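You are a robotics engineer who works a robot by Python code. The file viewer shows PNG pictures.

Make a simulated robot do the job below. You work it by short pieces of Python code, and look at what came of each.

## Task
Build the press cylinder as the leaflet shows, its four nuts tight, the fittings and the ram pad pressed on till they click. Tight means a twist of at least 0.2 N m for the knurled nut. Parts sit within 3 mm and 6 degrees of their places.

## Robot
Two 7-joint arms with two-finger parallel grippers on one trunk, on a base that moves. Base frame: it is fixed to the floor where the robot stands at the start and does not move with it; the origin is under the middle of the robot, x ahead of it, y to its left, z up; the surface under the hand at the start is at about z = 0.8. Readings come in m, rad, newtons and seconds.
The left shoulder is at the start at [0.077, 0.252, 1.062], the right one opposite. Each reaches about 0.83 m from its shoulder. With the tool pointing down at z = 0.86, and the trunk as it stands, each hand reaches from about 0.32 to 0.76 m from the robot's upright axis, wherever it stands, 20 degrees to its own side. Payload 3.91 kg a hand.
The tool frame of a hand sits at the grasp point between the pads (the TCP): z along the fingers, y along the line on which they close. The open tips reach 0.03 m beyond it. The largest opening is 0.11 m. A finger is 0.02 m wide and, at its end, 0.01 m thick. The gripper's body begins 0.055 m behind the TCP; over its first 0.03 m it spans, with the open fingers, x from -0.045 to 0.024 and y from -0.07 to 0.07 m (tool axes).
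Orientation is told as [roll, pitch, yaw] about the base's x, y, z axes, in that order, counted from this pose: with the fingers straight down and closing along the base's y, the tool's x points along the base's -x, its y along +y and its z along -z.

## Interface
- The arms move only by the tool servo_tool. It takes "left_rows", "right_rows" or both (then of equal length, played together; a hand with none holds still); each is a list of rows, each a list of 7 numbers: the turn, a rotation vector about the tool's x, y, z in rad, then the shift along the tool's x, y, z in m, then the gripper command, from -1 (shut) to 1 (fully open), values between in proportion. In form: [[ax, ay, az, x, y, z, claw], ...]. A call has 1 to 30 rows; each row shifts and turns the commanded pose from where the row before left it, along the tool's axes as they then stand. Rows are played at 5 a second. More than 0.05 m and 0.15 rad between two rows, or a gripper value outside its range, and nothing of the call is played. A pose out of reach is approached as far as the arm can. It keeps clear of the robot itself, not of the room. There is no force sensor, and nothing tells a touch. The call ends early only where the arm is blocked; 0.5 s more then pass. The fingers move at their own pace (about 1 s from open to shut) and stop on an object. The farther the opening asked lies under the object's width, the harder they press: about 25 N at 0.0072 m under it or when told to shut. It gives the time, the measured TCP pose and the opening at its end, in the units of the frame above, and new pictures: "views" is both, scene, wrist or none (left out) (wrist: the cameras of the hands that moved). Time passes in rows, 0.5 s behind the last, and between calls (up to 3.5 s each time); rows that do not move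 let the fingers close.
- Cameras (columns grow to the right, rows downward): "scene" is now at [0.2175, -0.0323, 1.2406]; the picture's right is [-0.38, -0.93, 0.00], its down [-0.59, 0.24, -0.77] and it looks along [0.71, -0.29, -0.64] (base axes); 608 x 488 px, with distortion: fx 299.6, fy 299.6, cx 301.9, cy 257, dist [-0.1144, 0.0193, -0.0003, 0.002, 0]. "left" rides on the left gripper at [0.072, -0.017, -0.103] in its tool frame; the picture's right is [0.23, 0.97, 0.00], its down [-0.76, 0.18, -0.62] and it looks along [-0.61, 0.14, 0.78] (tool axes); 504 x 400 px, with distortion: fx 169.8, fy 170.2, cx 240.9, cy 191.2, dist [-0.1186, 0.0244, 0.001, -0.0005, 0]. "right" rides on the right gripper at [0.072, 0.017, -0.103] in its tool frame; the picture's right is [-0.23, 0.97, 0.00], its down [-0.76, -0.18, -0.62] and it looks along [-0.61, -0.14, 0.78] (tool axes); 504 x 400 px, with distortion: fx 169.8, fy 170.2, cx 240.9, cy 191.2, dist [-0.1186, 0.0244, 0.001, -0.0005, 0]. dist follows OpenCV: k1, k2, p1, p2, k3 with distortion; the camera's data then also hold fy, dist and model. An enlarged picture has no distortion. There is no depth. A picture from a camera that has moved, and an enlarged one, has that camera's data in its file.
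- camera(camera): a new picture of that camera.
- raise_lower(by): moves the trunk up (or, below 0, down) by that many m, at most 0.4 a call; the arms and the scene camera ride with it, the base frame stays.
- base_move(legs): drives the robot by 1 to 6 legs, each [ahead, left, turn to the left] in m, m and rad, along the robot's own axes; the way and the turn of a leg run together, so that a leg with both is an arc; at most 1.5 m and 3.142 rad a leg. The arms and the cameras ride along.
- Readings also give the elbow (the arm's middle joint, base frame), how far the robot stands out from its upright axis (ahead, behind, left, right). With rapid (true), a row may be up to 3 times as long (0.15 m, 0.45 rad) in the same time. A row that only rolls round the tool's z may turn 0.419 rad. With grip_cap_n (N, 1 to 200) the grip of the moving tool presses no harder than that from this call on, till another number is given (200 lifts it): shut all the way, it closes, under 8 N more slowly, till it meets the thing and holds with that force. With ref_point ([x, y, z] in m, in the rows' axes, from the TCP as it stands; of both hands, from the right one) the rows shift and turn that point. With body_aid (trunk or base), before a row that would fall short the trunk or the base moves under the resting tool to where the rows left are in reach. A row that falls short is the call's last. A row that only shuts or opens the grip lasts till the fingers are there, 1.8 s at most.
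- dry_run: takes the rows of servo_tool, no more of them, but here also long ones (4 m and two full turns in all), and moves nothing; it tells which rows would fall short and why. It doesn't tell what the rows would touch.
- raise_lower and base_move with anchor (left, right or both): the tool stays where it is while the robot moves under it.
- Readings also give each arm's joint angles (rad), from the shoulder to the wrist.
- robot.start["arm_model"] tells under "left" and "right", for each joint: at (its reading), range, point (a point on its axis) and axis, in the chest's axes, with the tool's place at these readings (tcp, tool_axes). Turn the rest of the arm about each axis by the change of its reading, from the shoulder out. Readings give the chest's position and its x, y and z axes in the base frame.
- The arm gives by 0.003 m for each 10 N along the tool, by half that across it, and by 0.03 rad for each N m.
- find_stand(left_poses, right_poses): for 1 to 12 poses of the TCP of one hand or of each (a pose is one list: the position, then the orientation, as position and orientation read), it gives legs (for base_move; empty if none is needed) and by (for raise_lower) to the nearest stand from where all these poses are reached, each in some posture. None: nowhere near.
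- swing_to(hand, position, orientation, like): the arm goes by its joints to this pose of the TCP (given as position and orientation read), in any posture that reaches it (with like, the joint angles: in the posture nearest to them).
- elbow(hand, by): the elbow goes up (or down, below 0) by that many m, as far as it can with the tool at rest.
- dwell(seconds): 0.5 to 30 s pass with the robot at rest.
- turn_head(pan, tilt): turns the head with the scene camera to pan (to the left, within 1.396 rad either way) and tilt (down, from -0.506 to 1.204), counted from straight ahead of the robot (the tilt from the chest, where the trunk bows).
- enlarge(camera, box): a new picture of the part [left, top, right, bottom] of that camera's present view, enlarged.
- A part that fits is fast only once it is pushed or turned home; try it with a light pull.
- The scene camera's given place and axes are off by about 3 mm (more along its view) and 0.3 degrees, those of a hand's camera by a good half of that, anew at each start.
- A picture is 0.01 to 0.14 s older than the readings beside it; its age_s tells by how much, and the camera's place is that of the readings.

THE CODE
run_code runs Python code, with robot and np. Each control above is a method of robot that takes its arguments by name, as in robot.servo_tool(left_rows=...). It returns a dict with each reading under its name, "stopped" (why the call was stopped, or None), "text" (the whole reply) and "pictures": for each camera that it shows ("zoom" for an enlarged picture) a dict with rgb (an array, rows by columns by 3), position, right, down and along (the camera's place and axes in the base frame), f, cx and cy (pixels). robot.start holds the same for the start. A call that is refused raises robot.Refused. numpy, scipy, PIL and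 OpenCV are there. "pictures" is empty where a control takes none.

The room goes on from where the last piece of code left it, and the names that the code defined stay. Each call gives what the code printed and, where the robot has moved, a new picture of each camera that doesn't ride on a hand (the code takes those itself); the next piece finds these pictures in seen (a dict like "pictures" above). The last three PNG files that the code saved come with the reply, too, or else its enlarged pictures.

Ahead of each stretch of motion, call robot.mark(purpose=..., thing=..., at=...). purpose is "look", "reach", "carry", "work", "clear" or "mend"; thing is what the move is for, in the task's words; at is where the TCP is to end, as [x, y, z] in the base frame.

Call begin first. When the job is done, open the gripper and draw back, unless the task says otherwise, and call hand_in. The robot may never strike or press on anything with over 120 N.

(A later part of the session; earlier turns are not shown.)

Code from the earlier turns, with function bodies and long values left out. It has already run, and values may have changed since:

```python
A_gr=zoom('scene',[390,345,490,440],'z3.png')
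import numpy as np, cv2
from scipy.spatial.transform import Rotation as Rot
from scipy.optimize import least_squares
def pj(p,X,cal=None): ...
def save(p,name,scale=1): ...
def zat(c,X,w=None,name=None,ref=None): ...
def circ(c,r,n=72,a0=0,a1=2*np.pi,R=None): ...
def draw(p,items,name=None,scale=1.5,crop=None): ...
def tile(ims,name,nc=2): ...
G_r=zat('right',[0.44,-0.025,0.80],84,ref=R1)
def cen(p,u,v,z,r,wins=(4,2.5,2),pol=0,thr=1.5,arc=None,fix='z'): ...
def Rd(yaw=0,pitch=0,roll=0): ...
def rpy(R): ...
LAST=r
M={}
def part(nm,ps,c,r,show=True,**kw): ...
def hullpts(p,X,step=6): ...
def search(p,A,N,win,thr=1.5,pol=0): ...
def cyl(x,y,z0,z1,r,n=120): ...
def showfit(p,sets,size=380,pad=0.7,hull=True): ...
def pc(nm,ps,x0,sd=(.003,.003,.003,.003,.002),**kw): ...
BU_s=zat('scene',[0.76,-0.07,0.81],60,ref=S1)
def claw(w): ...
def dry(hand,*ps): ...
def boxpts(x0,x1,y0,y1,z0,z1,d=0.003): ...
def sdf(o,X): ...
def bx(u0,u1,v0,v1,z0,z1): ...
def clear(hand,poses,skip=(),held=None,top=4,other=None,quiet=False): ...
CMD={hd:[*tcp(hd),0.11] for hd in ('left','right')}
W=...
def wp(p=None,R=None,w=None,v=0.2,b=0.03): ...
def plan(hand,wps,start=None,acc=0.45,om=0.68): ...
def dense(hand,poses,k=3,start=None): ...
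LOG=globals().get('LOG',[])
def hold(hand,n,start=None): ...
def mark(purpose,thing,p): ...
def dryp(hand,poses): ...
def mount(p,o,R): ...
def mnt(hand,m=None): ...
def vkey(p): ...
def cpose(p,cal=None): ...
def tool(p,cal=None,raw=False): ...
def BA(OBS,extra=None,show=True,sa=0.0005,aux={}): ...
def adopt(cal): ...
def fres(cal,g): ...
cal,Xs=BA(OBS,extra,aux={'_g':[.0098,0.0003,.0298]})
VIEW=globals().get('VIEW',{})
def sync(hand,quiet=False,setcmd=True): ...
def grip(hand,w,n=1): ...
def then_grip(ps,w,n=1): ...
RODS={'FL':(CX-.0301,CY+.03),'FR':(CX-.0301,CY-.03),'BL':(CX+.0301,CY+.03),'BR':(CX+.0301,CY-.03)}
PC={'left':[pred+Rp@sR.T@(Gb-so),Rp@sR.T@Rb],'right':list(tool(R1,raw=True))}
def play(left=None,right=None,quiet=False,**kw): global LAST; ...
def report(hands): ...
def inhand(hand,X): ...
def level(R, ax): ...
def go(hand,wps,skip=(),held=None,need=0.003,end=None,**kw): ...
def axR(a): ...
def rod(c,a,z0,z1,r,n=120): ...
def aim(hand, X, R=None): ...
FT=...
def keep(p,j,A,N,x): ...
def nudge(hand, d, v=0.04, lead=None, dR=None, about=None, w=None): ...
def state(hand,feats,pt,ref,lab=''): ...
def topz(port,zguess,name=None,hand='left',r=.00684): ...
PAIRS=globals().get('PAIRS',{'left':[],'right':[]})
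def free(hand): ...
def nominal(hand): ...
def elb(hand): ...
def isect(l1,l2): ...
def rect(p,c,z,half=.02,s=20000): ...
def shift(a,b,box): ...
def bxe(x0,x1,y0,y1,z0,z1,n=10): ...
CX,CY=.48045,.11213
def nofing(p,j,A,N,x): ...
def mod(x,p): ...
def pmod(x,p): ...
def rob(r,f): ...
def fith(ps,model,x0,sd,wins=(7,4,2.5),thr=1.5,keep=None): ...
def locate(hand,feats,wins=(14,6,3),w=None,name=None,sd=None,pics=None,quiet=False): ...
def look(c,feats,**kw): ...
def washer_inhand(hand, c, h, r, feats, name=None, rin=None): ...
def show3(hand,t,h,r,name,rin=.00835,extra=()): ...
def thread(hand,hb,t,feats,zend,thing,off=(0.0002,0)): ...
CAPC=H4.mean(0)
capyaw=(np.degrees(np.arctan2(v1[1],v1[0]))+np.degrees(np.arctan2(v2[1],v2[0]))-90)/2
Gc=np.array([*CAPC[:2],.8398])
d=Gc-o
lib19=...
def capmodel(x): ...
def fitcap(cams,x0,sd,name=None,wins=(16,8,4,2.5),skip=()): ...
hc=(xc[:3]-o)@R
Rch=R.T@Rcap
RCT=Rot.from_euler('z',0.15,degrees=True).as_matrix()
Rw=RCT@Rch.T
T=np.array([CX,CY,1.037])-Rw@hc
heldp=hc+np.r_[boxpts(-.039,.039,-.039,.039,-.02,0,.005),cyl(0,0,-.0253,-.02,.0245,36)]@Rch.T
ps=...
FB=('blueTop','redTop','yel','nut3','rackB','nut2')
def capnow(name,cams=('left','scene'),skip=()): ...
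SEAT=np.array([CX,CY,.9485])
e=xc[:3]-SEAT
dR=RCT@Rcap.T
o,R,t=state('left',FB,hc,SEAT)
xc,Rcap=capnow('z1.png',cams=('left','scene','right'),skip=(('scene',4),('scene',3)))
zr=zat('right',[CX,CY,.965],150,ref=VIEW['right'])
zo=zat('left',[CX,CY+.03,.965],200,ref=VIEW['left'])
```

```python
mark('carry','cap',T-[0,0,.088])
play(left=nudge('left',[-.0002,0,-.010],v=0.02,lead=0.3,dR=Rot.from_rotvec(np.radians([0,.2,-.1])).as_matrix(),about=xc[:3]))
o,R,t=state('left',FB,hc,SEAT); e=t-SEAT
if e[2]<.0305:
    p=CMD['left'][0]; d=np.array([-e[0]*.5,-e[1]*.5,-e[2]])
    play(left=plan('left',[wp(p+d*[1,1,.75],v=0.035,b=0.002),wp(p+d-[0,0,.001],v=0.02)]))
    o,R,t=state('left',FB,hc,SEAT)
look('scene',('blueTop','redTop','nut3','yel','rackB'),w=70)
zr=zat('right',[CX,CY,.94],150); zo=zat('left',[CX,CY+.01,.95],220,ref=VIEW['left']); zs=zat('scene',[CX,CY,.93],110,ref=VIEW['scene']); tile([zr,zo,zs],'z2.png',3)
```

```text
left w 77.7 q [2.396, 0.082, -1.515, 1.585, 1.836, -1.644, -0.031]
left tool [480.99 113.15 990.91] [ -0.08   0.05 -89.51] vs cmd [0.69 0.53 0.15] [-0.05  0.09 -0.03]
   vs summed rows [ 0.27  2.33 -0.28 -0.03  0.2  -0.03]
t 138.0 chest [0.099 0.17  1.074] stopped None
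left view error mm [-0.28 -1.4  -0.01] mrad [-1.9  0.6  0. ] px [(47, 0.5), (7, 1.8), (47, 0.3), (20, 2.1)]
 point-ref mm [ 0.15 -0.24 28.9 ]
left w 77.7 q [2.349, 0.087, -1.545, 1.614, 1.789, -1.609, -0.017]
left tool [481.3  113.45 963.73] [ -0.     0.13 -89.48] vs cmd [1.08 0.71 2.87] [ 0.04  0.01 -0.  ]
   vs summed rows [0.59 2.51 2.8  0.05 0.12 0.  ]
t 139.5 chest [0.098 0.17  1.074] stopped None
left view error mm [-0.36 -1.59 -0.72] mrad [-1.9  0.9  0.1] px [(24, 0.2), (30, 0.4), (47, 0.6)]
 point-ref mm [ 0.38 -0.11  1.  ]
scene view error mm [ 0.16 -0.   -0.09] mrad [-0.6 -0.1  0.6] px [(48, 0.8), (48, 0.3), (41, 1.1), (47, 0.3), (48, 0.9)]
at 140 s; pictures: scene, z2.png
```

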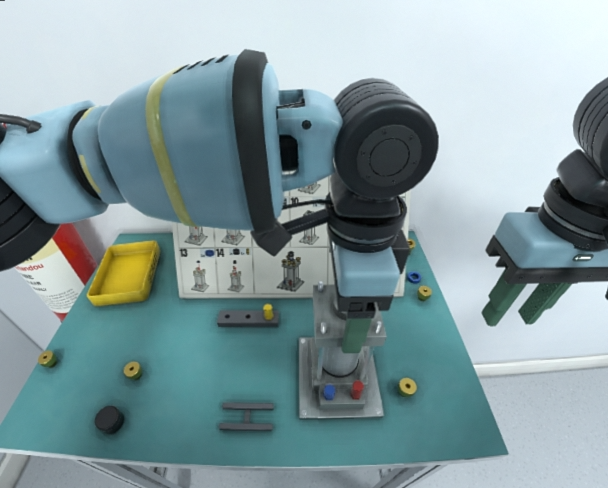

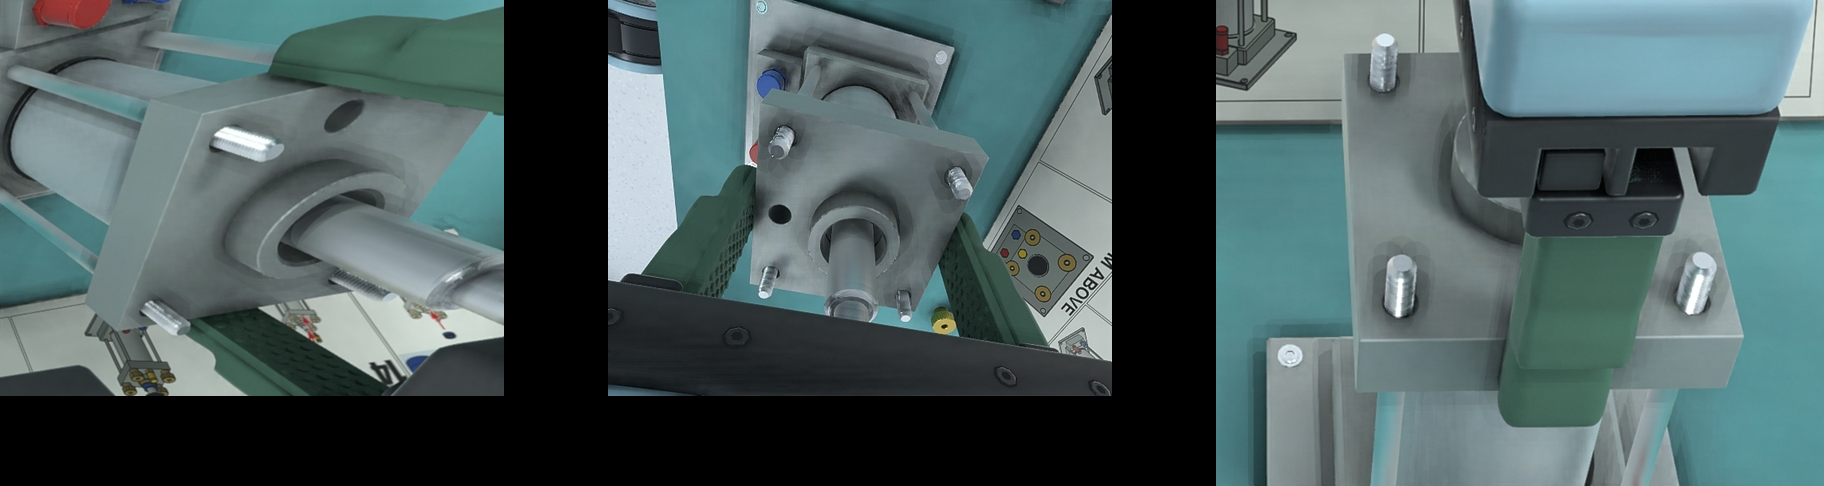

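```python
W['cap']=bx(CX-.039,CX+.039,CY-.039,CY+.039,.9295,.9497); W['capboss']=('c',CX,CY,.9495,.9615,.017); W['stub']=('c',CX,CY,.99,1.007,.0051); W['piston']=('c',CX,CY,.85,.9945,.0081)
N3=np.array([*Xs['nut3'][:2],.8208]); N2=np.array([*M['nut2hole'][:2],.8208])
for yaw in (0,30,45,55,65,-30,-45):
    R=Rd(yaw); print(yaw,end=' '); clear('right',[(N3+[0,0,.0225+dz],R,0.034) for dz in (0,.02,.04,.06,.08,.1,.13,.16)],skip=('nut3','table'),top=3)
print(dry('right',(N3+[0,0,.06],Rd(55))),dry('right',(N3+[0,0,.06],Rd(65))))
for k,(a,b) in RODS.items():
    print(k,end=' '); clear('right',[(np.array([a,b,.993]),Rd(y),0.031) for y in range(0,360,10)],skip=('rod'+k,),top=4)
print(LAST['text'])
zt=zat('right',[*RODS['FR'],.958],40); save(zt,'z1.png',2)
```

```text
0 right clearance: cap/house@0 1.7, rodFR/house@0 7.6, plate/finger@0 12.0
30 right clearance: cap/house@0 5.8, plate/finger@0 10.8, rodFR/house@0 14.9
45 right clearance: plate/finger@0 12.7, cap/conn@0 15.3, rodFR/flange@0 16.3
55 right clearance: cap/conn@0 12.3, plate/finger@0 15.0, rodFR/flange@0 16.3
65 right clearance: cap/conn@0 10.6, rodFR/flange@0 16.3, plate/finger@0 18.0
-30 right clearance: cap/house@0 -2.8, rodFR/house@0 3.7, plate/finger@0 10.8
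-45 right clearance: cap/house@0 1.2, plate/finger@0 12.7, rodFR/house@0 12.9
every row is in reach every row is in reach
FL right clearance: capboss/finger@2 1.5, piston/finger@6 2.4, stub/finger@6 5.4, cap/finger@0 13.3
FR right clearance: capboss/finger@11 1.5, piston/finger@12 2.4, stub/finger@12 5.4, cap/finger@0 13.3
BL right clearance: capboss/finger@11 1.5, piston/finger@15 2.5, stub/finger@15 5.5, cap/finger@0 13.3
BR right clearance: capboss/finger@2 1.5, piston/finger@3 2.6, stub/finger@3 5.6, cap/finger@0 13.3
t: 139.5
left_position: [0.4157, -0.2665, 0.9633]
left_orientation: [0.0, 0.001, -2.36]
left_grip_width: 0.0777
left_joint angles: [2.349, 0.087, -1.545, 1.614, 1.789, -1.609, -0.017]
left_elbow: [0.6043, -0.0288, 1.1362]
right_position: [0.2661, -0.3754, 0.9896]
right_orientation: [0.002, -0.001, -0.792]
right_grip_width: 0.0369
right_joint angles: [2.386, 0.962, -1.482, 2.135, -1.286, 1.74, -1.953]
right_elbow: [-0.0243, -0.4638, 1.1188]
left joints allow a turn about the tool's z of: [2.967, -3.316]
trunk travel left (down, up): [-0.325, 0.189]
robot x, y, heading: [0.1477, 0.0939, -0.809]
stands out: [0.5, 0.312, 0.318, 0.574]
chest position: [0.1906, 0.048, 1.074]
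chest axes: [[0.5835, -0.613, -0.5327], [0.7243, 0.6895, 0.0], [0.3673, -0.3858, 0.8463]]
head pan, tilt: [0.002, 0.75]
at 140 s; pictures: scene, z1.png
```

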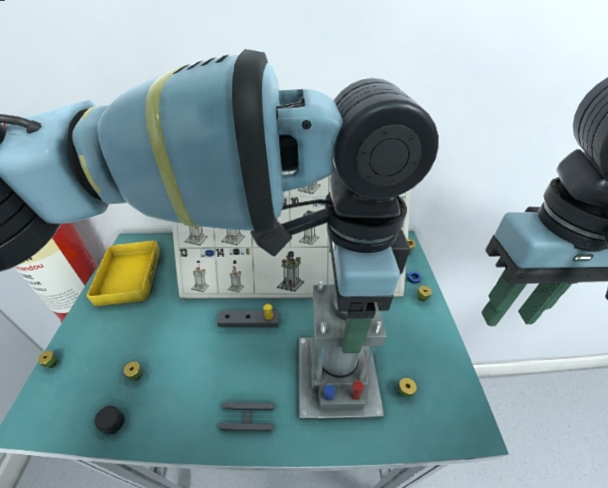

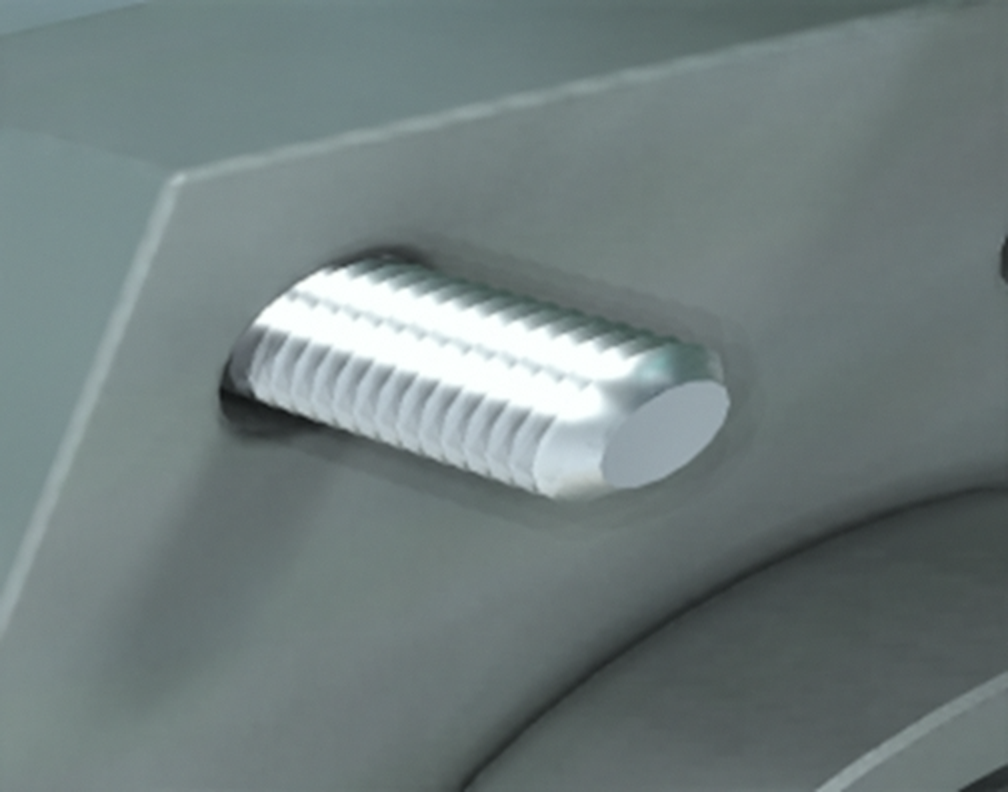

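```python
nominal('left'); o=CMD['left'][0].copy()
psl=go('left',[wp(o+[0,0,.002],w=0.090,b=0.001),wp(o+[0,0,.098],v=0.16,b=0.025),wp([.463,.40,1.04],Rd(-30),0.04,b=0.04),wp([.463,.415,.99],Rd(-20),0.036,v=0.15)],skip=('piston','stub','barrel','cap','capboss'))
clear('left',dense('left',psl)[3:],top=3)
nominal('right'); Rn3=Rd(58); G3=N3+[0,0,.0225]
psr=go('right',[wp(G3+[0,-.012,.10],Rn3,0.034,b=0.04),wp(G3+[0,0,.02],v=0.12)])
psr=hold('right',7)+psr
for i in range(0,max(len(psl),len(psr)),2): print(round(psl[min(i,len(psl)-1)][0][1]-psr[min(i,len(psr)-1)][0][1],3),end=' ')
mark('reach','knurled nut',G3); play(left=psl,right=psr); free('left'); free('right')
look('scene',('blueTop','redTop','yel','rackB','nut2'),w=70); look('left',('blueTop','redTop','yel','rackB','nut2'))
zs=zat('scene',[CX,CY,.96],90,ref=VIEW['scene']); zl=zat('left',[CX,CY,.96],100,ref=VIEW['left'])
locate('right',[FT[k] for k in ('blueTop','redTop')]); zo=zat('right',N3,84,ref=VIEW['right'])
ims=[]; pc('n3',[zo,A_gr,G_r],[*N3[:2],.8095,.8205,.0119],sd=(.002,.002,.001,.0005,.0003),wins=(12,6,3,2)); print(tool(VIEW['right'])[0]*1e3)
tile([zs,zl,draw(zo,[hullpts(zo,cyl(*M['n3']))[0]],scale=1)],'z1.png',3)
```

```text
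left clearance: rodFR/finger@6 16.0, rodBR/finger@4 16.6, rodBL/finger@7 16.7, rodFL/finger@8 17.3
20 rows; every row is in reach
left clearance: cap/finger@3 -10.1, capboss/finger@0 -5.4, barrel/finger@0 3.0
right clearance: cap/conn@35 11.6, nut3/finger@35 13.4, rodFR/conn@35 17.4, plate/finger@35 29.6
12 rows; every row is in reach
0.182 0.182 0.182 0.182 0.174 0.207 0.261 0.313 0.371 0.397 left w 36.2 q [2.47, 1.014, -1.581, 2.124, 1.869, -1.703, 0.792]
left tool [463.55 422.41 990.18] [ -0.23  -0.27 -19.88] vs cmd [0.55 7.41 0.18] [-0.31 -0.18  0.12]
   vs summed rows [ 0.12 -5.9  -0.71 -0.3  -0.06  0.11]
right w 35.0 q [2.112, 0.737, -1.58, 2.21, -1.599, 1.564, -2.691]
right tool [439.78  14.65 862.07] [-0.06  0.12 57.92] vs cmd [-0.63 -0.74 -1.23] [-0.13  0.02 -0.08]
   vs summed rows [-0.32 -0.76 -1.69 -0.13 -0.   -0.01]
t 144.2 chest [0.099 0.17  1.074] stopped None
scene view error mm [ 0.26 -0.13  0.2 ] mrad [0.2 0.4 0. ] px [(47, 0.5), (48, 0.9), (46, 0.5), (48, 0.9), (48, 0.6)]
left view error mm [-0.51 -0.59 -0.33] mrad [-0.2  0.5 -0.7] px [(47, 0.2), (45, 0.5), (47, 0.3), (48, 0.4), (46, 0.6)]
right view error mm [-0.21 -0.11 -0.26] mrad [-0.3  0.2  0.1] px [(9, 2.7), (5, 4.3)]
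n3 [440.42  15.42 809.21 820.52  11.98] 0.21
[439.5395  14.5212 861.7879]
at 144 s; pictures: scene, z1.png
```

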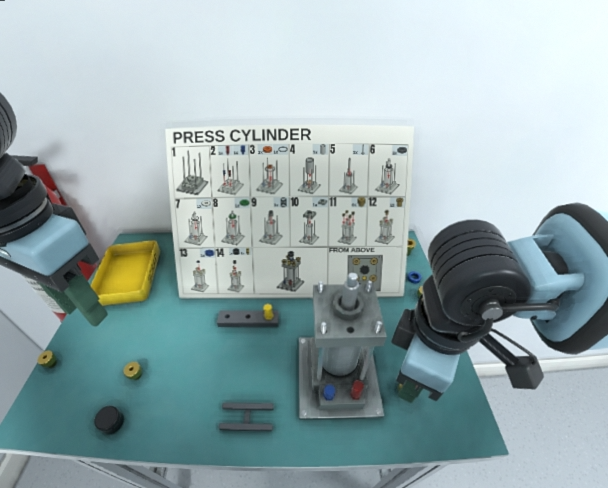

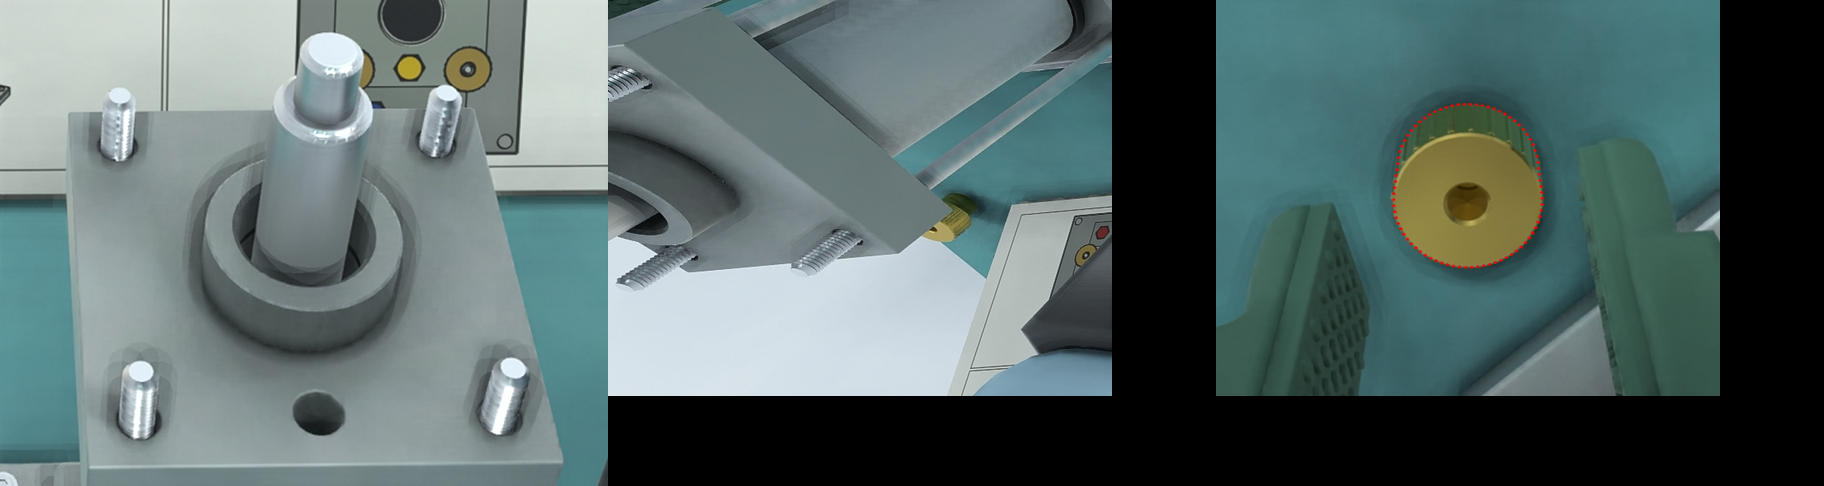

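```python
for hd in ('left','right'): print(hd,np.linalg.svd(PC[hd][1])[1],np.linalg.svd(CMD[hd][1])[1])
lib20=r'''
def orth(R):
    a,_,b=np.linalg.svd(R); return a@b
def rows_of(p0,R0,poses):
    rows=[]; R0=orth(R0)
    for p,R,w in poses:
        R=orth(R); r=np.r_[Rot.from_matrix(R0.T@R).as_rotvec(),R0.T@(p-p0)]; r[np.abs(r)<1e-9]=0
        rows.append([*map(float,r),claw(w)]); p0,R0=p,R
    return rows
def play(left=None,right=None,quiet=False,**kw):
    global LAST
    P_={k:list(v) for k,v in (('left',left),('right',right)) if v}; N=max(len(v) for v in P_.values())
    for v in P_.values(): v+= [v[-1]]*(N-len(v))
    nc=-(-N//30); cuts=np.linspace(0,N,nc+1).round().astype(int)
    for a,b in zip(cuts[:-1],cuts[1:]):
        args={k+'_rows':rows_of(*CMD[k][:2],v[a:b]) for k,v in P_.items()}
        r=robot.servo_tool(views='none',**args,**kw); LAST=r; LOG.append((args,r))
        for k,v in P_.items():
            D=orth(PC[k][1])@orth(CMD[k][1]).T; p,R,w=v[b-1]; R=orth(R); PC[k]=[PC[k][0]+D@(p-CMD[k][0]),orth(D@R)]; CMD[k]=[p,R,w]
        if r['stopped'] or 'short' in r['text']:
            print('!!',r['text']); report(P_); raise RuntimeError('stopped')
    if not quiet: report(P_)
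    return r
'''
open('lib.py','a').write(lib20); exec(lib20)
o,R=tool(VIEW['left']); PC['left']=[o.copy(),R.copy()]; PAIRS['left']=[]; free('left'); CMD['left'][:2]=[o.copy(),R.copy()]
PC['right'][1]=orth(PC['right'][1]); CMD['right'][1]=orth(CMD['right'][1])
print([np.round((tool(v)[0]-a)*1e3,1) for a,Ra,v in PAIRS['right']])
# the cap and the rods' ends as they now stand
Rv=VIEW['right']
xc,Rcap=fitcap(['scene'],[CX,CY,.9495,0,0,.002],[.001,.001,.0004,.002,.002,.005],skip=[('scene',j) for j in range(4)]); print((xc[:3]-[CX,CY,0])*1e3)
part('capbossNow',[zs],[CX,CY,.9612],.01697,fix='',wins=(5,3,2),show=False); part('capboreNow',[zs],[CX,CY,.9606],.01136,fix='r',wins=(5,3,2),show=False)
for k,(a,b) in RODS.items():
    o_,x,m=cen(zs,*pj(zs,np.array([a,b,.9638])),.9638,.0017,wins=(4,3,2),pol=-1); print(k,(x[:3]-[a,b,0])*1e3,x[3]*1e3)
```

```text
left [1.0706 1.0653 1.0409] [1.024  1.0203 1.0135]
right [1. 1. 1.] [1. 1. 1.]
[array([1.5, 0.9, 0. ]), array([1.1, 1.6, 0.6]), array([ 0. , -0.1, -0.3]), array([ 0.9, -0.4,  0.8]), array([-0.3, -0.5, -0. ]), array([-0.7, -0.5, -2. ]), array([-0.2,  0. , -1.5]), array([-0.1, -0.6, -1.2]), array([-0.6, -0.9, -2. ])]
cap px [0.4]
[  0.2765  -0.4816 949.5341]
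capbossNow [ 272.38  164.89 1224.12    0.6 ] 0.12 [60]
capboreNow [474.77 113.76 968.63  11.36] 0.51 [49]
FL [  0.0016  -0.0625 963.8   ] 1.9860982178730515
FR [  0.2618  -0.265  963.8   ] 1.9901615162780184
BL [ -0.2038   0.2181 963.8   ] 1.9640753824177277
BR [  0.0874   0.0459 963.8   ] 1.985092057903631
at 144 s; pictures: 914_zoom.png
```

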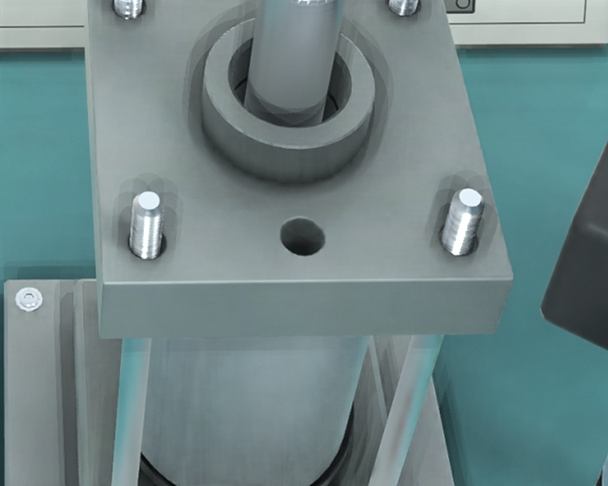

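```python
lib21=r'''
def nut_inhand(hand,name=None):
    # the nut still stands on the table; fit the knurl's outline with the hand's own height as a weak prior
    o,R=tool(VIEW[hand]); z=zat(hand,[o[0],o[1],.816],84,ref=VIEW[hand])
    x,D,m=fith([z],lambda x,p:[cyl(x[0],x[1],x[2]+.0092,x[2]+.0205,.01196)],[o[0],o[1],.8],[.002,.002,.0005],wins=(16,8,4,2.5),keep=lambda p,j,A,N,x:np.abs(N[:,1])>0.35)
    hb=(x-o)@R; print('nut in hand',np.round(hb*1e3,2),'px',round(m,2),'z',round(x[2]*1e3,2))
    if name: draw(z,[hullpts(z,cyl(x[0],x[1],x[2]+.0092,x[2]+.0205,.01196))[0]],name,1.3)
    return hb,R.T@[0,0,1.]
def nutpts(hb): return hb+np.r_[cyl(0,0,-.0208,-.009,.012,24),cyl(0,0,-.009,0,.007,16)]
def shownut(hand,t,k,name):
    other='left' if hand=='right' else 'right'
    zs=[zat(hand,t+[0,0,.004],84,ref=VIEW[hand]),zat('scene',t+[0,0,.004],60),zat(other,t+[0,0,.004],60)]
    ov=[cyl(t[0],t[1],t[2]+.0092,t[2]+.0205,.01196),cyl(t[0],t[1],t[2]+.0003,t[2]+.009,.0068),cyl(*RODS[k],.9495,.963,.003)]
    tile([draw(z,[hullpts(z,X,9)[0] for X in ov],scale=1.05) for z in zs],name,3); return zs
'''
open('lib.py','a').write(lib21); exec(lib21)
RODS={'FL':(.45037,.14210),'FR':(.45052,.08198),'BL':(.51050,.14225),'BR':(.51070,.08215)}
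o,R=tool(VIEW['right']); d=np.array([.44042,.01542,.8433])-o
mark('reach','knurled nut',G3); play(right=then_grip(nudge('right',d,v=0.05,lead=0.5),0.0))
assert 0.021<LAST['right_grip_width']<0.026
hn,ax=nut_inhand('right','z3.png'); assert abs(hn[0])<.002 and abs(hn[1])<.001
W.pop('nut3'); nominal('right'); o=CMD['right'][0]; ax[1]=0; hn[1]=0; Rw=level(Rd(65),ax); RT_=np.array([*RODS['FR'],.9638]); T=RT_+[0,0,.005]-Rw@hn
ps=go('right',[wp(o+[0,-.002,.08],v=0.15,b=0.03),wp([o[0],o[1],1.03],Rw,v=0.18,b=0.04),wp([T[0],T[1],1.034],b=0.018),wp(T,v=0.06)],held=(.023,nutpts(hn)),skip=('table',))
mark('carry','knurled nut',T-[0,0,.008]); play(right=ps)
FT['cport']=(np.array([CX-.029+.00028,CY-.0005,.9495]),.0043,1)
FB=('blueTop','redTop','cport','yel','rackB','nut2','wiper')
o,R,t=state('right',FB,hn,RT_); free('right'); shownut('right',t,'FR','z1.png'); save(VIEW['right'],'r.png',2)
```

```text
right w 23.1 q [2.077, 0.737, -1.602, 2.203, -1.646, 1.541, -2.697]
right tool [439.5   15.01 843.44] [ 0.01  0.13 57.96] vs cmd [-1.8  -1.28 -1.37] [-0.11  0.07 -0.04]
   vs summed rows [-1.48 -1.3  -1.84 -0.11  0.05  0.03]
t 146.0 chest [0.099 0.17  1.074] stopped None
nut in hand [-0.88 -0.04 43.48] px 0.17 z 799.96
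right clearance: rodFR/held@32 6.0, cap/conn@0 10.9, plate/finger@0 19.7, capboss/held@32 19.9
11 rows; every row is in reach
right w 23.1 q [2.375, 0.499, -1.396, 1.984, -1.253, 1.749, -2.756]
right tool [ 450.57   79.71 1010.84] [ 0.13  0.18 65.19] vs cmd [ 0.38 -1.56 -1.44] [0.01 0.14 0.19]
   vs summed rows [ 0.47 -1.64 -2.09 -0.01  0.13  0.25]
t 148.7 chest [0.098 0.171 1.071] stopped None
right view error mm [-0.78  0.01  0.82] mrad [ 0.2  0.5 -1.7] px [(48, 0.4), (47, 0.6), (11, 1.8), (35, 1.0), (48, 0.1), (48, 0.8)]
 point-ref mm [-0.49 -1.59  4.36]
at 149 s; pictures: scene, z3.png, z1.png, r.png
```

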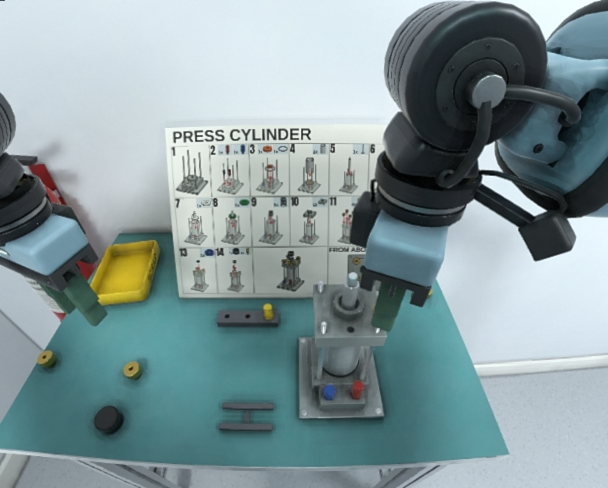

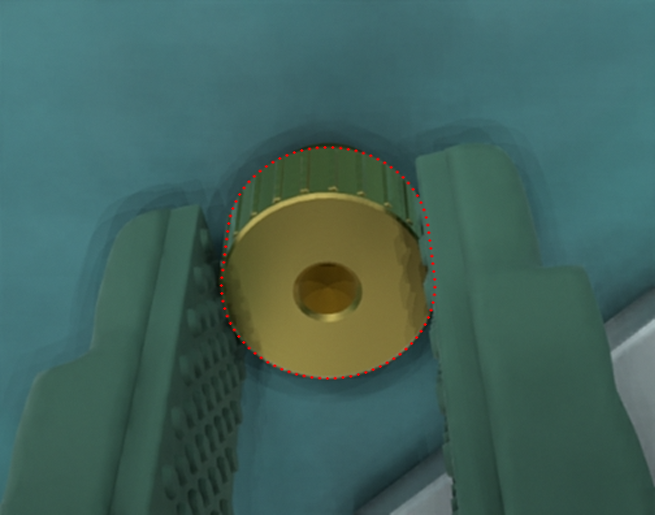

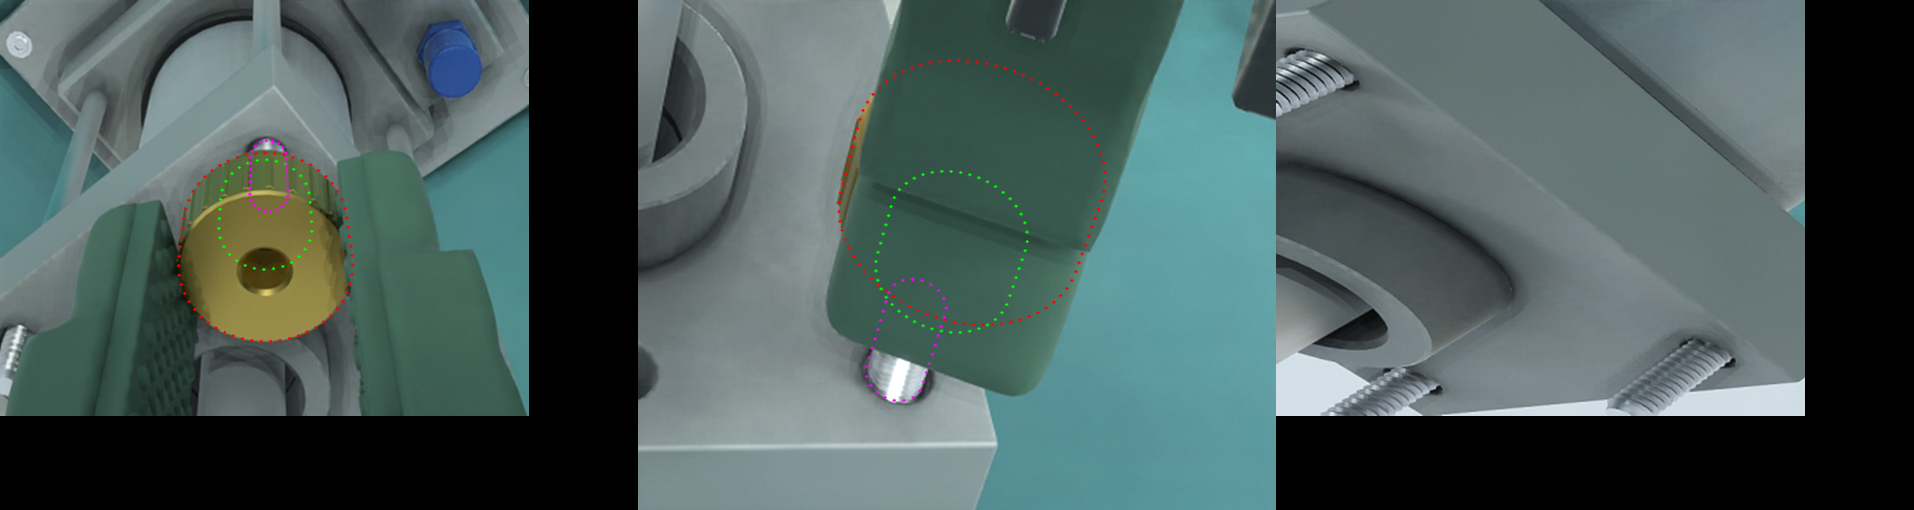

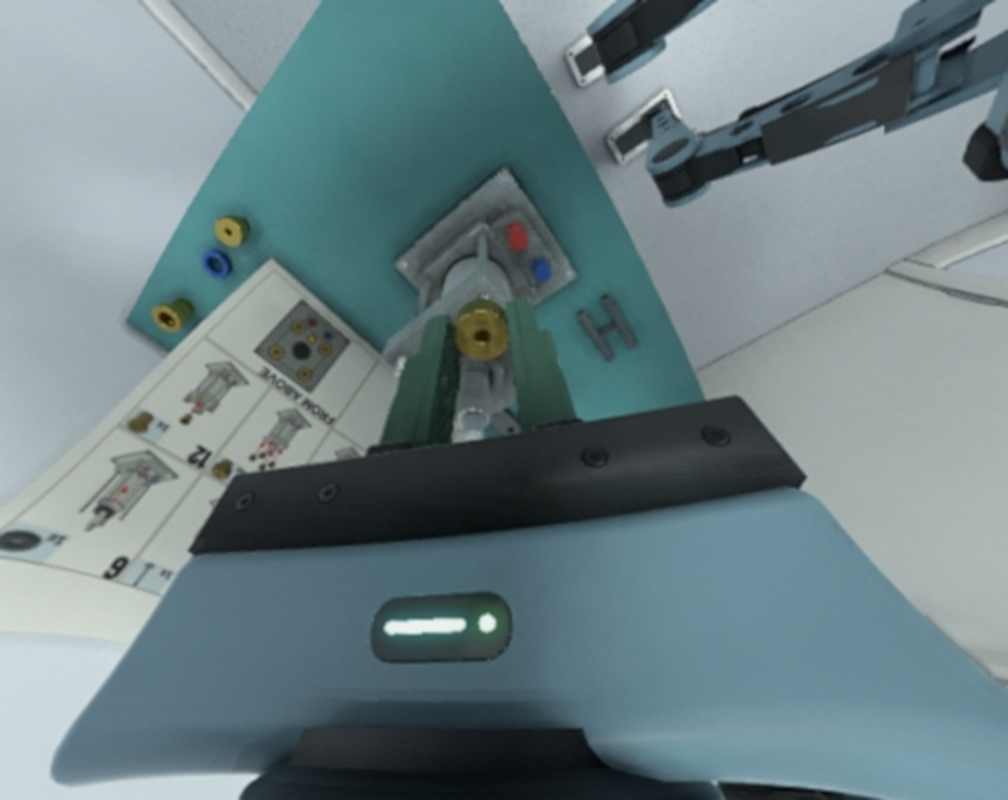

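```python
BU_r=zat('right',[.755,-.066,.815],60,ref=VIEW['right']); N4_r=zat('right',[.64,-.06,.81],84,ref=VIEW['right']); N4_s=zat('scene',[.64,-.06,.81],70,ref=VIEW['scene'])
ims=[]; pc('n4',[N4_r,N4_s],[.6203,-.0612,.8092,.8205,.01196],sd=(.003,.003,.0005,.0005,0),wins=(14,7,3,2)); N4=np.array([*M['n4'][:2],.8208])
FT['nut4']=(np.array([*N4[:2],.8206]),.0118,0); FB=('blueTop','redTop','nut4','wiper')
e=t-RT_; mark('carry','knurled nut',T-[0,0,.008])
play(right=nudge('right',[-e[0],-e[1],-(e[2]-.0012)],v=0.02,lead=0.6))
o,R,t=state('right',FB,hn,RT_); e=t-RT_
if np.hypot(*e[:2])<.0012:
    play(right=nudge('right',[-e[0]*.8,-e[1]*.8,-(e[2]+.0035)],v=0.012,lead=0.25))
    o,R,t=state('right',FB,hn,RT_)
shownut('right',t,'FR','z1.png'); tile([BU_r,BU_s]+ims,'z2.png',2)
```

```text
n4 [618.25 -62.15 809.17 820.6   11.96] 0.62
right w 23.1 q [2.368, 0.49, -1.4, 1.979, -1.26, 1.744, -2.756]
right tool [ 452.72   81.55 1009.57] [ 0.18  0.22 65.02] vs cmd [ 2.04 -1.31  0.45] [-0.01  0.21  0.02]
   vs summed rows [ 2.13 -1.4  -0.2  -0.03  0.19  0.08]
t 149.4 chest [0.098 0.171 1.071] stopped None
right view error mm [-1.23  0.43 -0.27] mrad [0.7 1.7 0.9] px [(47, 0.3), (47, 0.5), (48, 0.5), (48, 0.1)]
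 point-ref mm [0.84 0.84 1.98]
right w 23.1 q [2.36, 0.496, -1.405, 1.993, -1.271, 1.737, -2.752]
right tool [ 451.72   81.17 1003.53] [ 0.15  0.26 65.19] vs cmd [ 1.71 -1.02 -0.11] [-0.06  0.2   0.19]
   vs summed rows [ 1.81 -1.11 -0.76 -0.08  0.18  0.26]
t 150.3 chest [0.098 0.171 1.071] stopped None
right view error mm [-1.48  0.24  0.18] mrad [ 0.3  2.  -0.9] px [(47, 0.5), (48, 0.5), (48, 0.3), (48, 0.5)]
 point-ref mm [-0.35  0.1  -3.65]
at 150 s; pictures: scene, z1.png, z2.png
```

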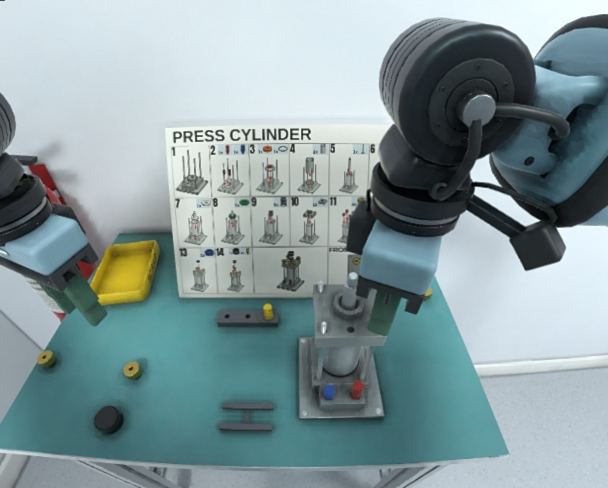

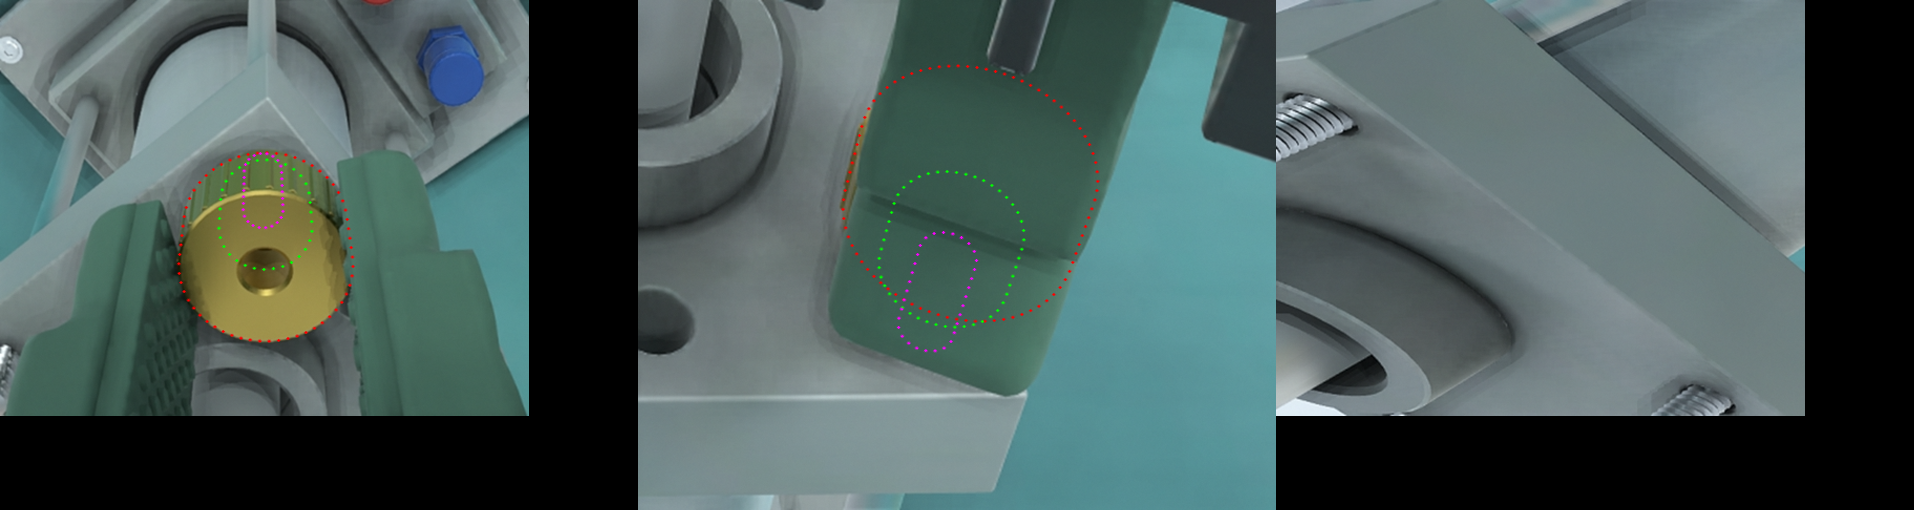

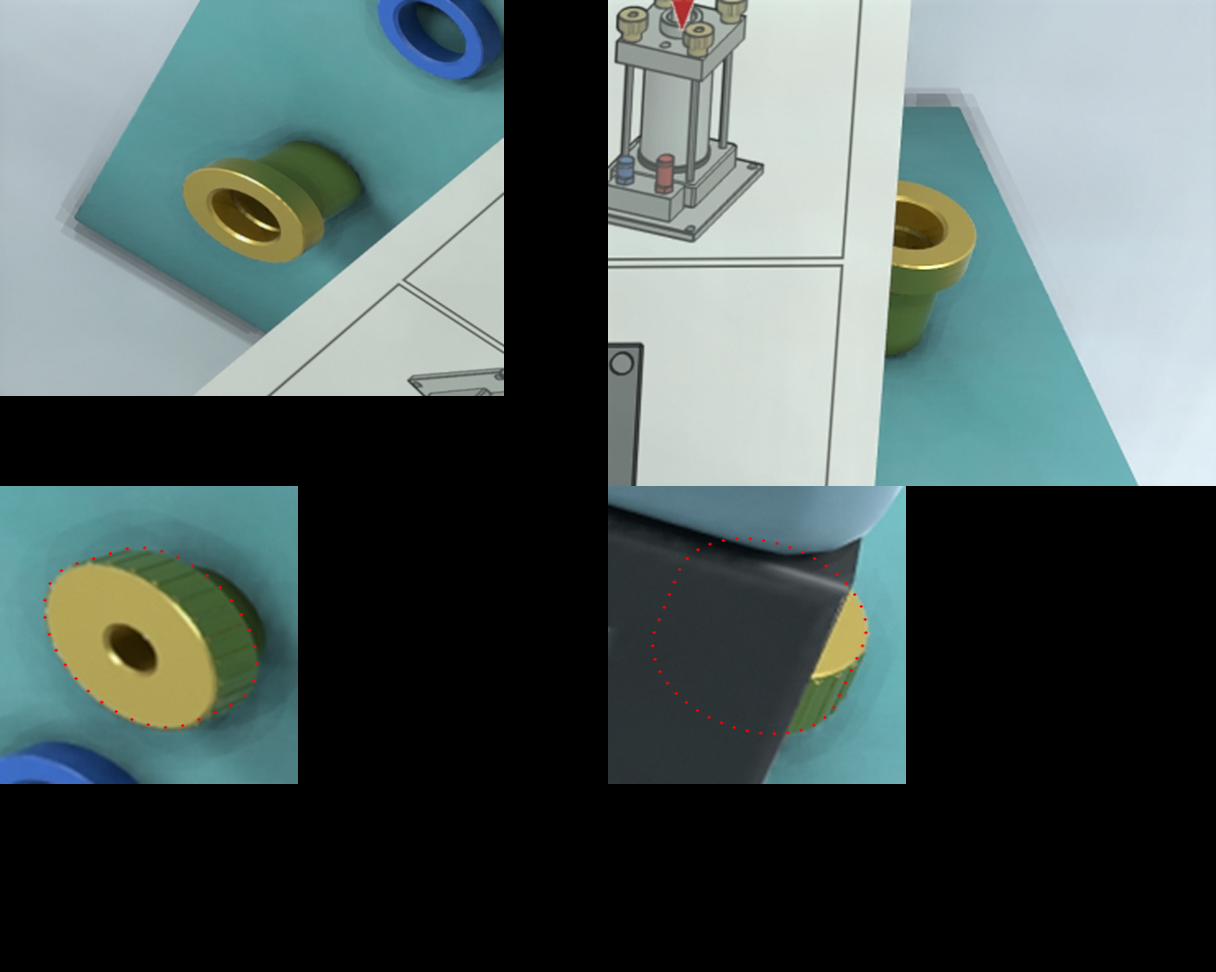

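```python
mark('carry','knurled nut',T-[0,0,.015])
for i in range(4):
    z0=t[2]; play(right=nudge('right',[.0001 if i==0 else 0,0,-.003],v=0.015))
    o,R,t=state('right',FB,hn,RT_); print('moved',(z0-t[2])*1e3)
    if z0-t[2]<.002: break
shownut('right',t,'FR','z1.png'); print(LAST['text'])
```

```text
right w 23.1 q [2.361, 0.499, -1.422, 1.998, -1.276, 1.721, -2.752]
right tool [ 449.61   81.06 1000.8 ] [-0.05  0.25 65.1 ] vs cmd [-0.5  -1.13  0.17] [-0.13  0.01  0.1 ]
   vs summed rows [-0.4  -1.22 -0.48 -0.15 -0.01  0.16]
t 151.0 chest [0.097 0.171 1.073] stopped None
right view error mm [ 0.29  0.48 -0.62] mrad [ 1.2  1.1 -1.1] px [(46, 0.5), (48, 0.4), (48, 0.4), (48, 0.7)]
 point-ref mm [-0.39  0.31 -7.08]
moved 3.431616753181932
right w 23.1 q [2.358, 0.499, -1.424, 2.0, -1.279, 1.719, -2.752]
right tool [451.    80.89 998.77] [-0.01  0.26 65.11] vs cmd [ 0.9  -1.3   1.14] [-0.13  0.05  0.11]
   vs summed rows [ 0.99 -1.39  0.48 -0.15  0.03  0.18]
t 151.5 chest [0.097 0.171 1.073] stopped None
right view error mm [-0.76  0.44 -0.03] mrad [ 0.8  1.3 -0.5] px [(47, 0.4), (45, 0.2), (48, 0.5), (48, 0.2)]
 point-ref mm [-0.15  0.05 -8.56]
moved 1.4780236348348463
t: 151.5
left_position: [0.6248, -0.0379, 0.9906]
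left_orientation: [-0.003, -0.003, -1.148]
left_grip_width: 0.0362
left_joint angles: [2.482, 1.014, -1.599, 2.126, 1.871, -1.695, 0.789]
left_elbow: [0.7083, 0.2565, 1.1312]
right_position: [0.3739, -0.2657, 0.9989]
right_orientation: [0.0, 0.004, 0.339]
right_grip_width: 0.0231
right_joint angles: [2.358, 0.499, -1.424, 2.0, -1.279, 1.719, -2.752]
right_elbow: [0.1286, -0.4448, 1.1357]
right joints allow a turn about the tool's z of: [5.934, -0.175]
trunk travel left (down, up): [-0.325, 0.189]
robot x, y, heading: [0.1477, 0.0939, -0.809]
stands out: [0.474, 0.311, 0.584, 0.449]
chest position: [0.1903, 0.0498, 1.0727]
chest axes: [[0.5835, -0.613, -0.5327], [0.7243, 0.6895, 0.0001], [0.3672, -0.3859, 0.8463]]
head pan, tilt: [0.002, 0.75]
at 152 s; pictures: scene, z1.png
```

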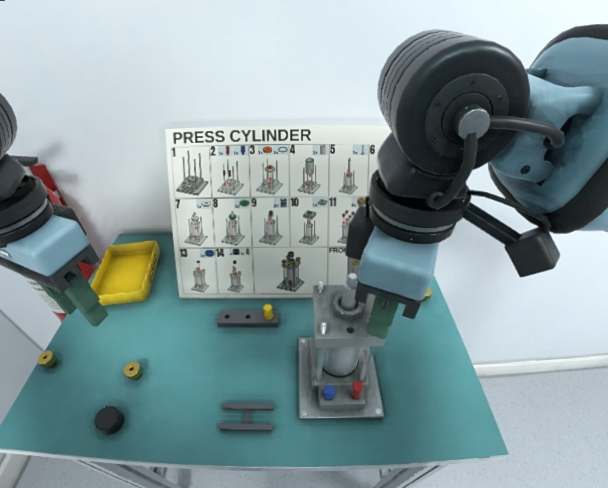

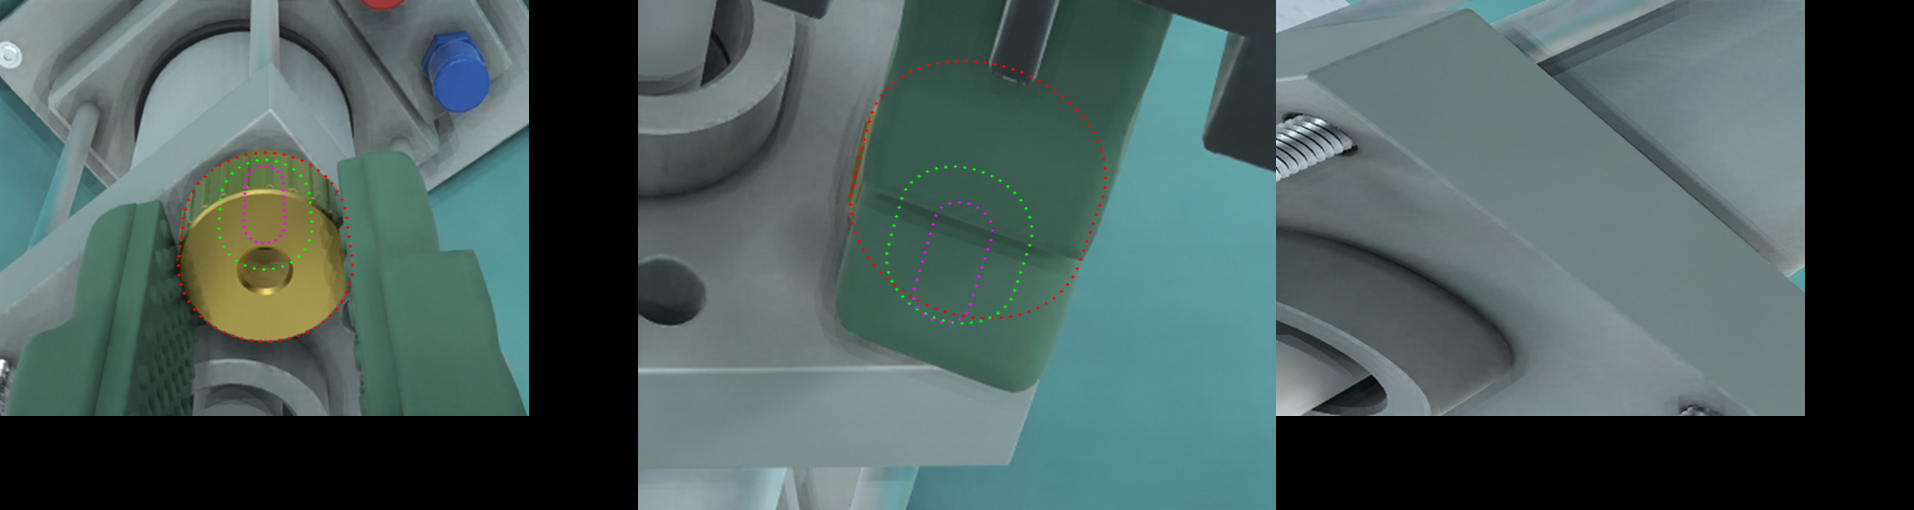

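```python
lib22=r'''
def roll(hand,ang,axis=(0,0),dz=0,w=None,start=None,step=0.41,shift=(0,0,0)):
    # turn by ang (positive: clockwise from above) about the upright line through the tool point (axis x, y, 0.04)
    p,R,w0=start or CMD[hand]; c=p+R@[axis[0],axis[1],.04]; n=int(np.ceil(abs(ang)/step+0.9)); out=[]
    st=np.ones(n); st[0]=st[-1]=0.55; st=np.cumsum(st)/st.sum()
    for s in st:
        Rn=R@Rot.from_rotvec([0,0,ang*s]).as_matrix()
        out.append((c-Rn@[axis[0],axis[1],.04]+np.array([0,0,dz*s])+np.array(shift)*s,Rn,w0 if w is None else w))
    return out
'''
open('lib.py','a').write(lib22); exec(lib22)
ps=roll('right',5.55,axis=hn[:2],dz=-.0008); print(len(ps),dryp('right',ps)); clear('right',dense('right',ps),skip=('rodFR',),held=(.023,None))
mark('work','knurled nut',ps[-1][0])
try: play(right=ps)
except robot.Refused as e: print('refused',e)
o,R,t=state('right',FB+('cport',),hn,RT_); shownut('right',t,'FR','z1.png');
```

```text
15 every row is in reach
right clearance: piston/finger@18 5.1, capboss/finger@36 5.5, stub/finger@18 8.1, cap/finger@44 17.1
right w 23.1 q [2.707, 0.483, -1.817, 1.998, -1.091, 1.41, 2.677]
right tool [452.03  80.71 998.21] [  0.07   0.13 106.79] vs cmd [ 1.29 -1.44  1.38] [-0.03 -0.02 -0.22]
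   vs summed rows [ 1.39 -1.53  0.73 -0.05 -0.04 -0.16]
t 154.9 chest [0.097 0.171 1.072] stopped None
right view error mm [-0.94  0.12 -0.02] mrad [0.4 1.3 0.3] px [(30, 1.5), (48, 0.4), (30, 0.4)]
 point-ref mm [ 0.07 -0.36 -9.05]
at 155 s; pictures: scene, z1.png
```

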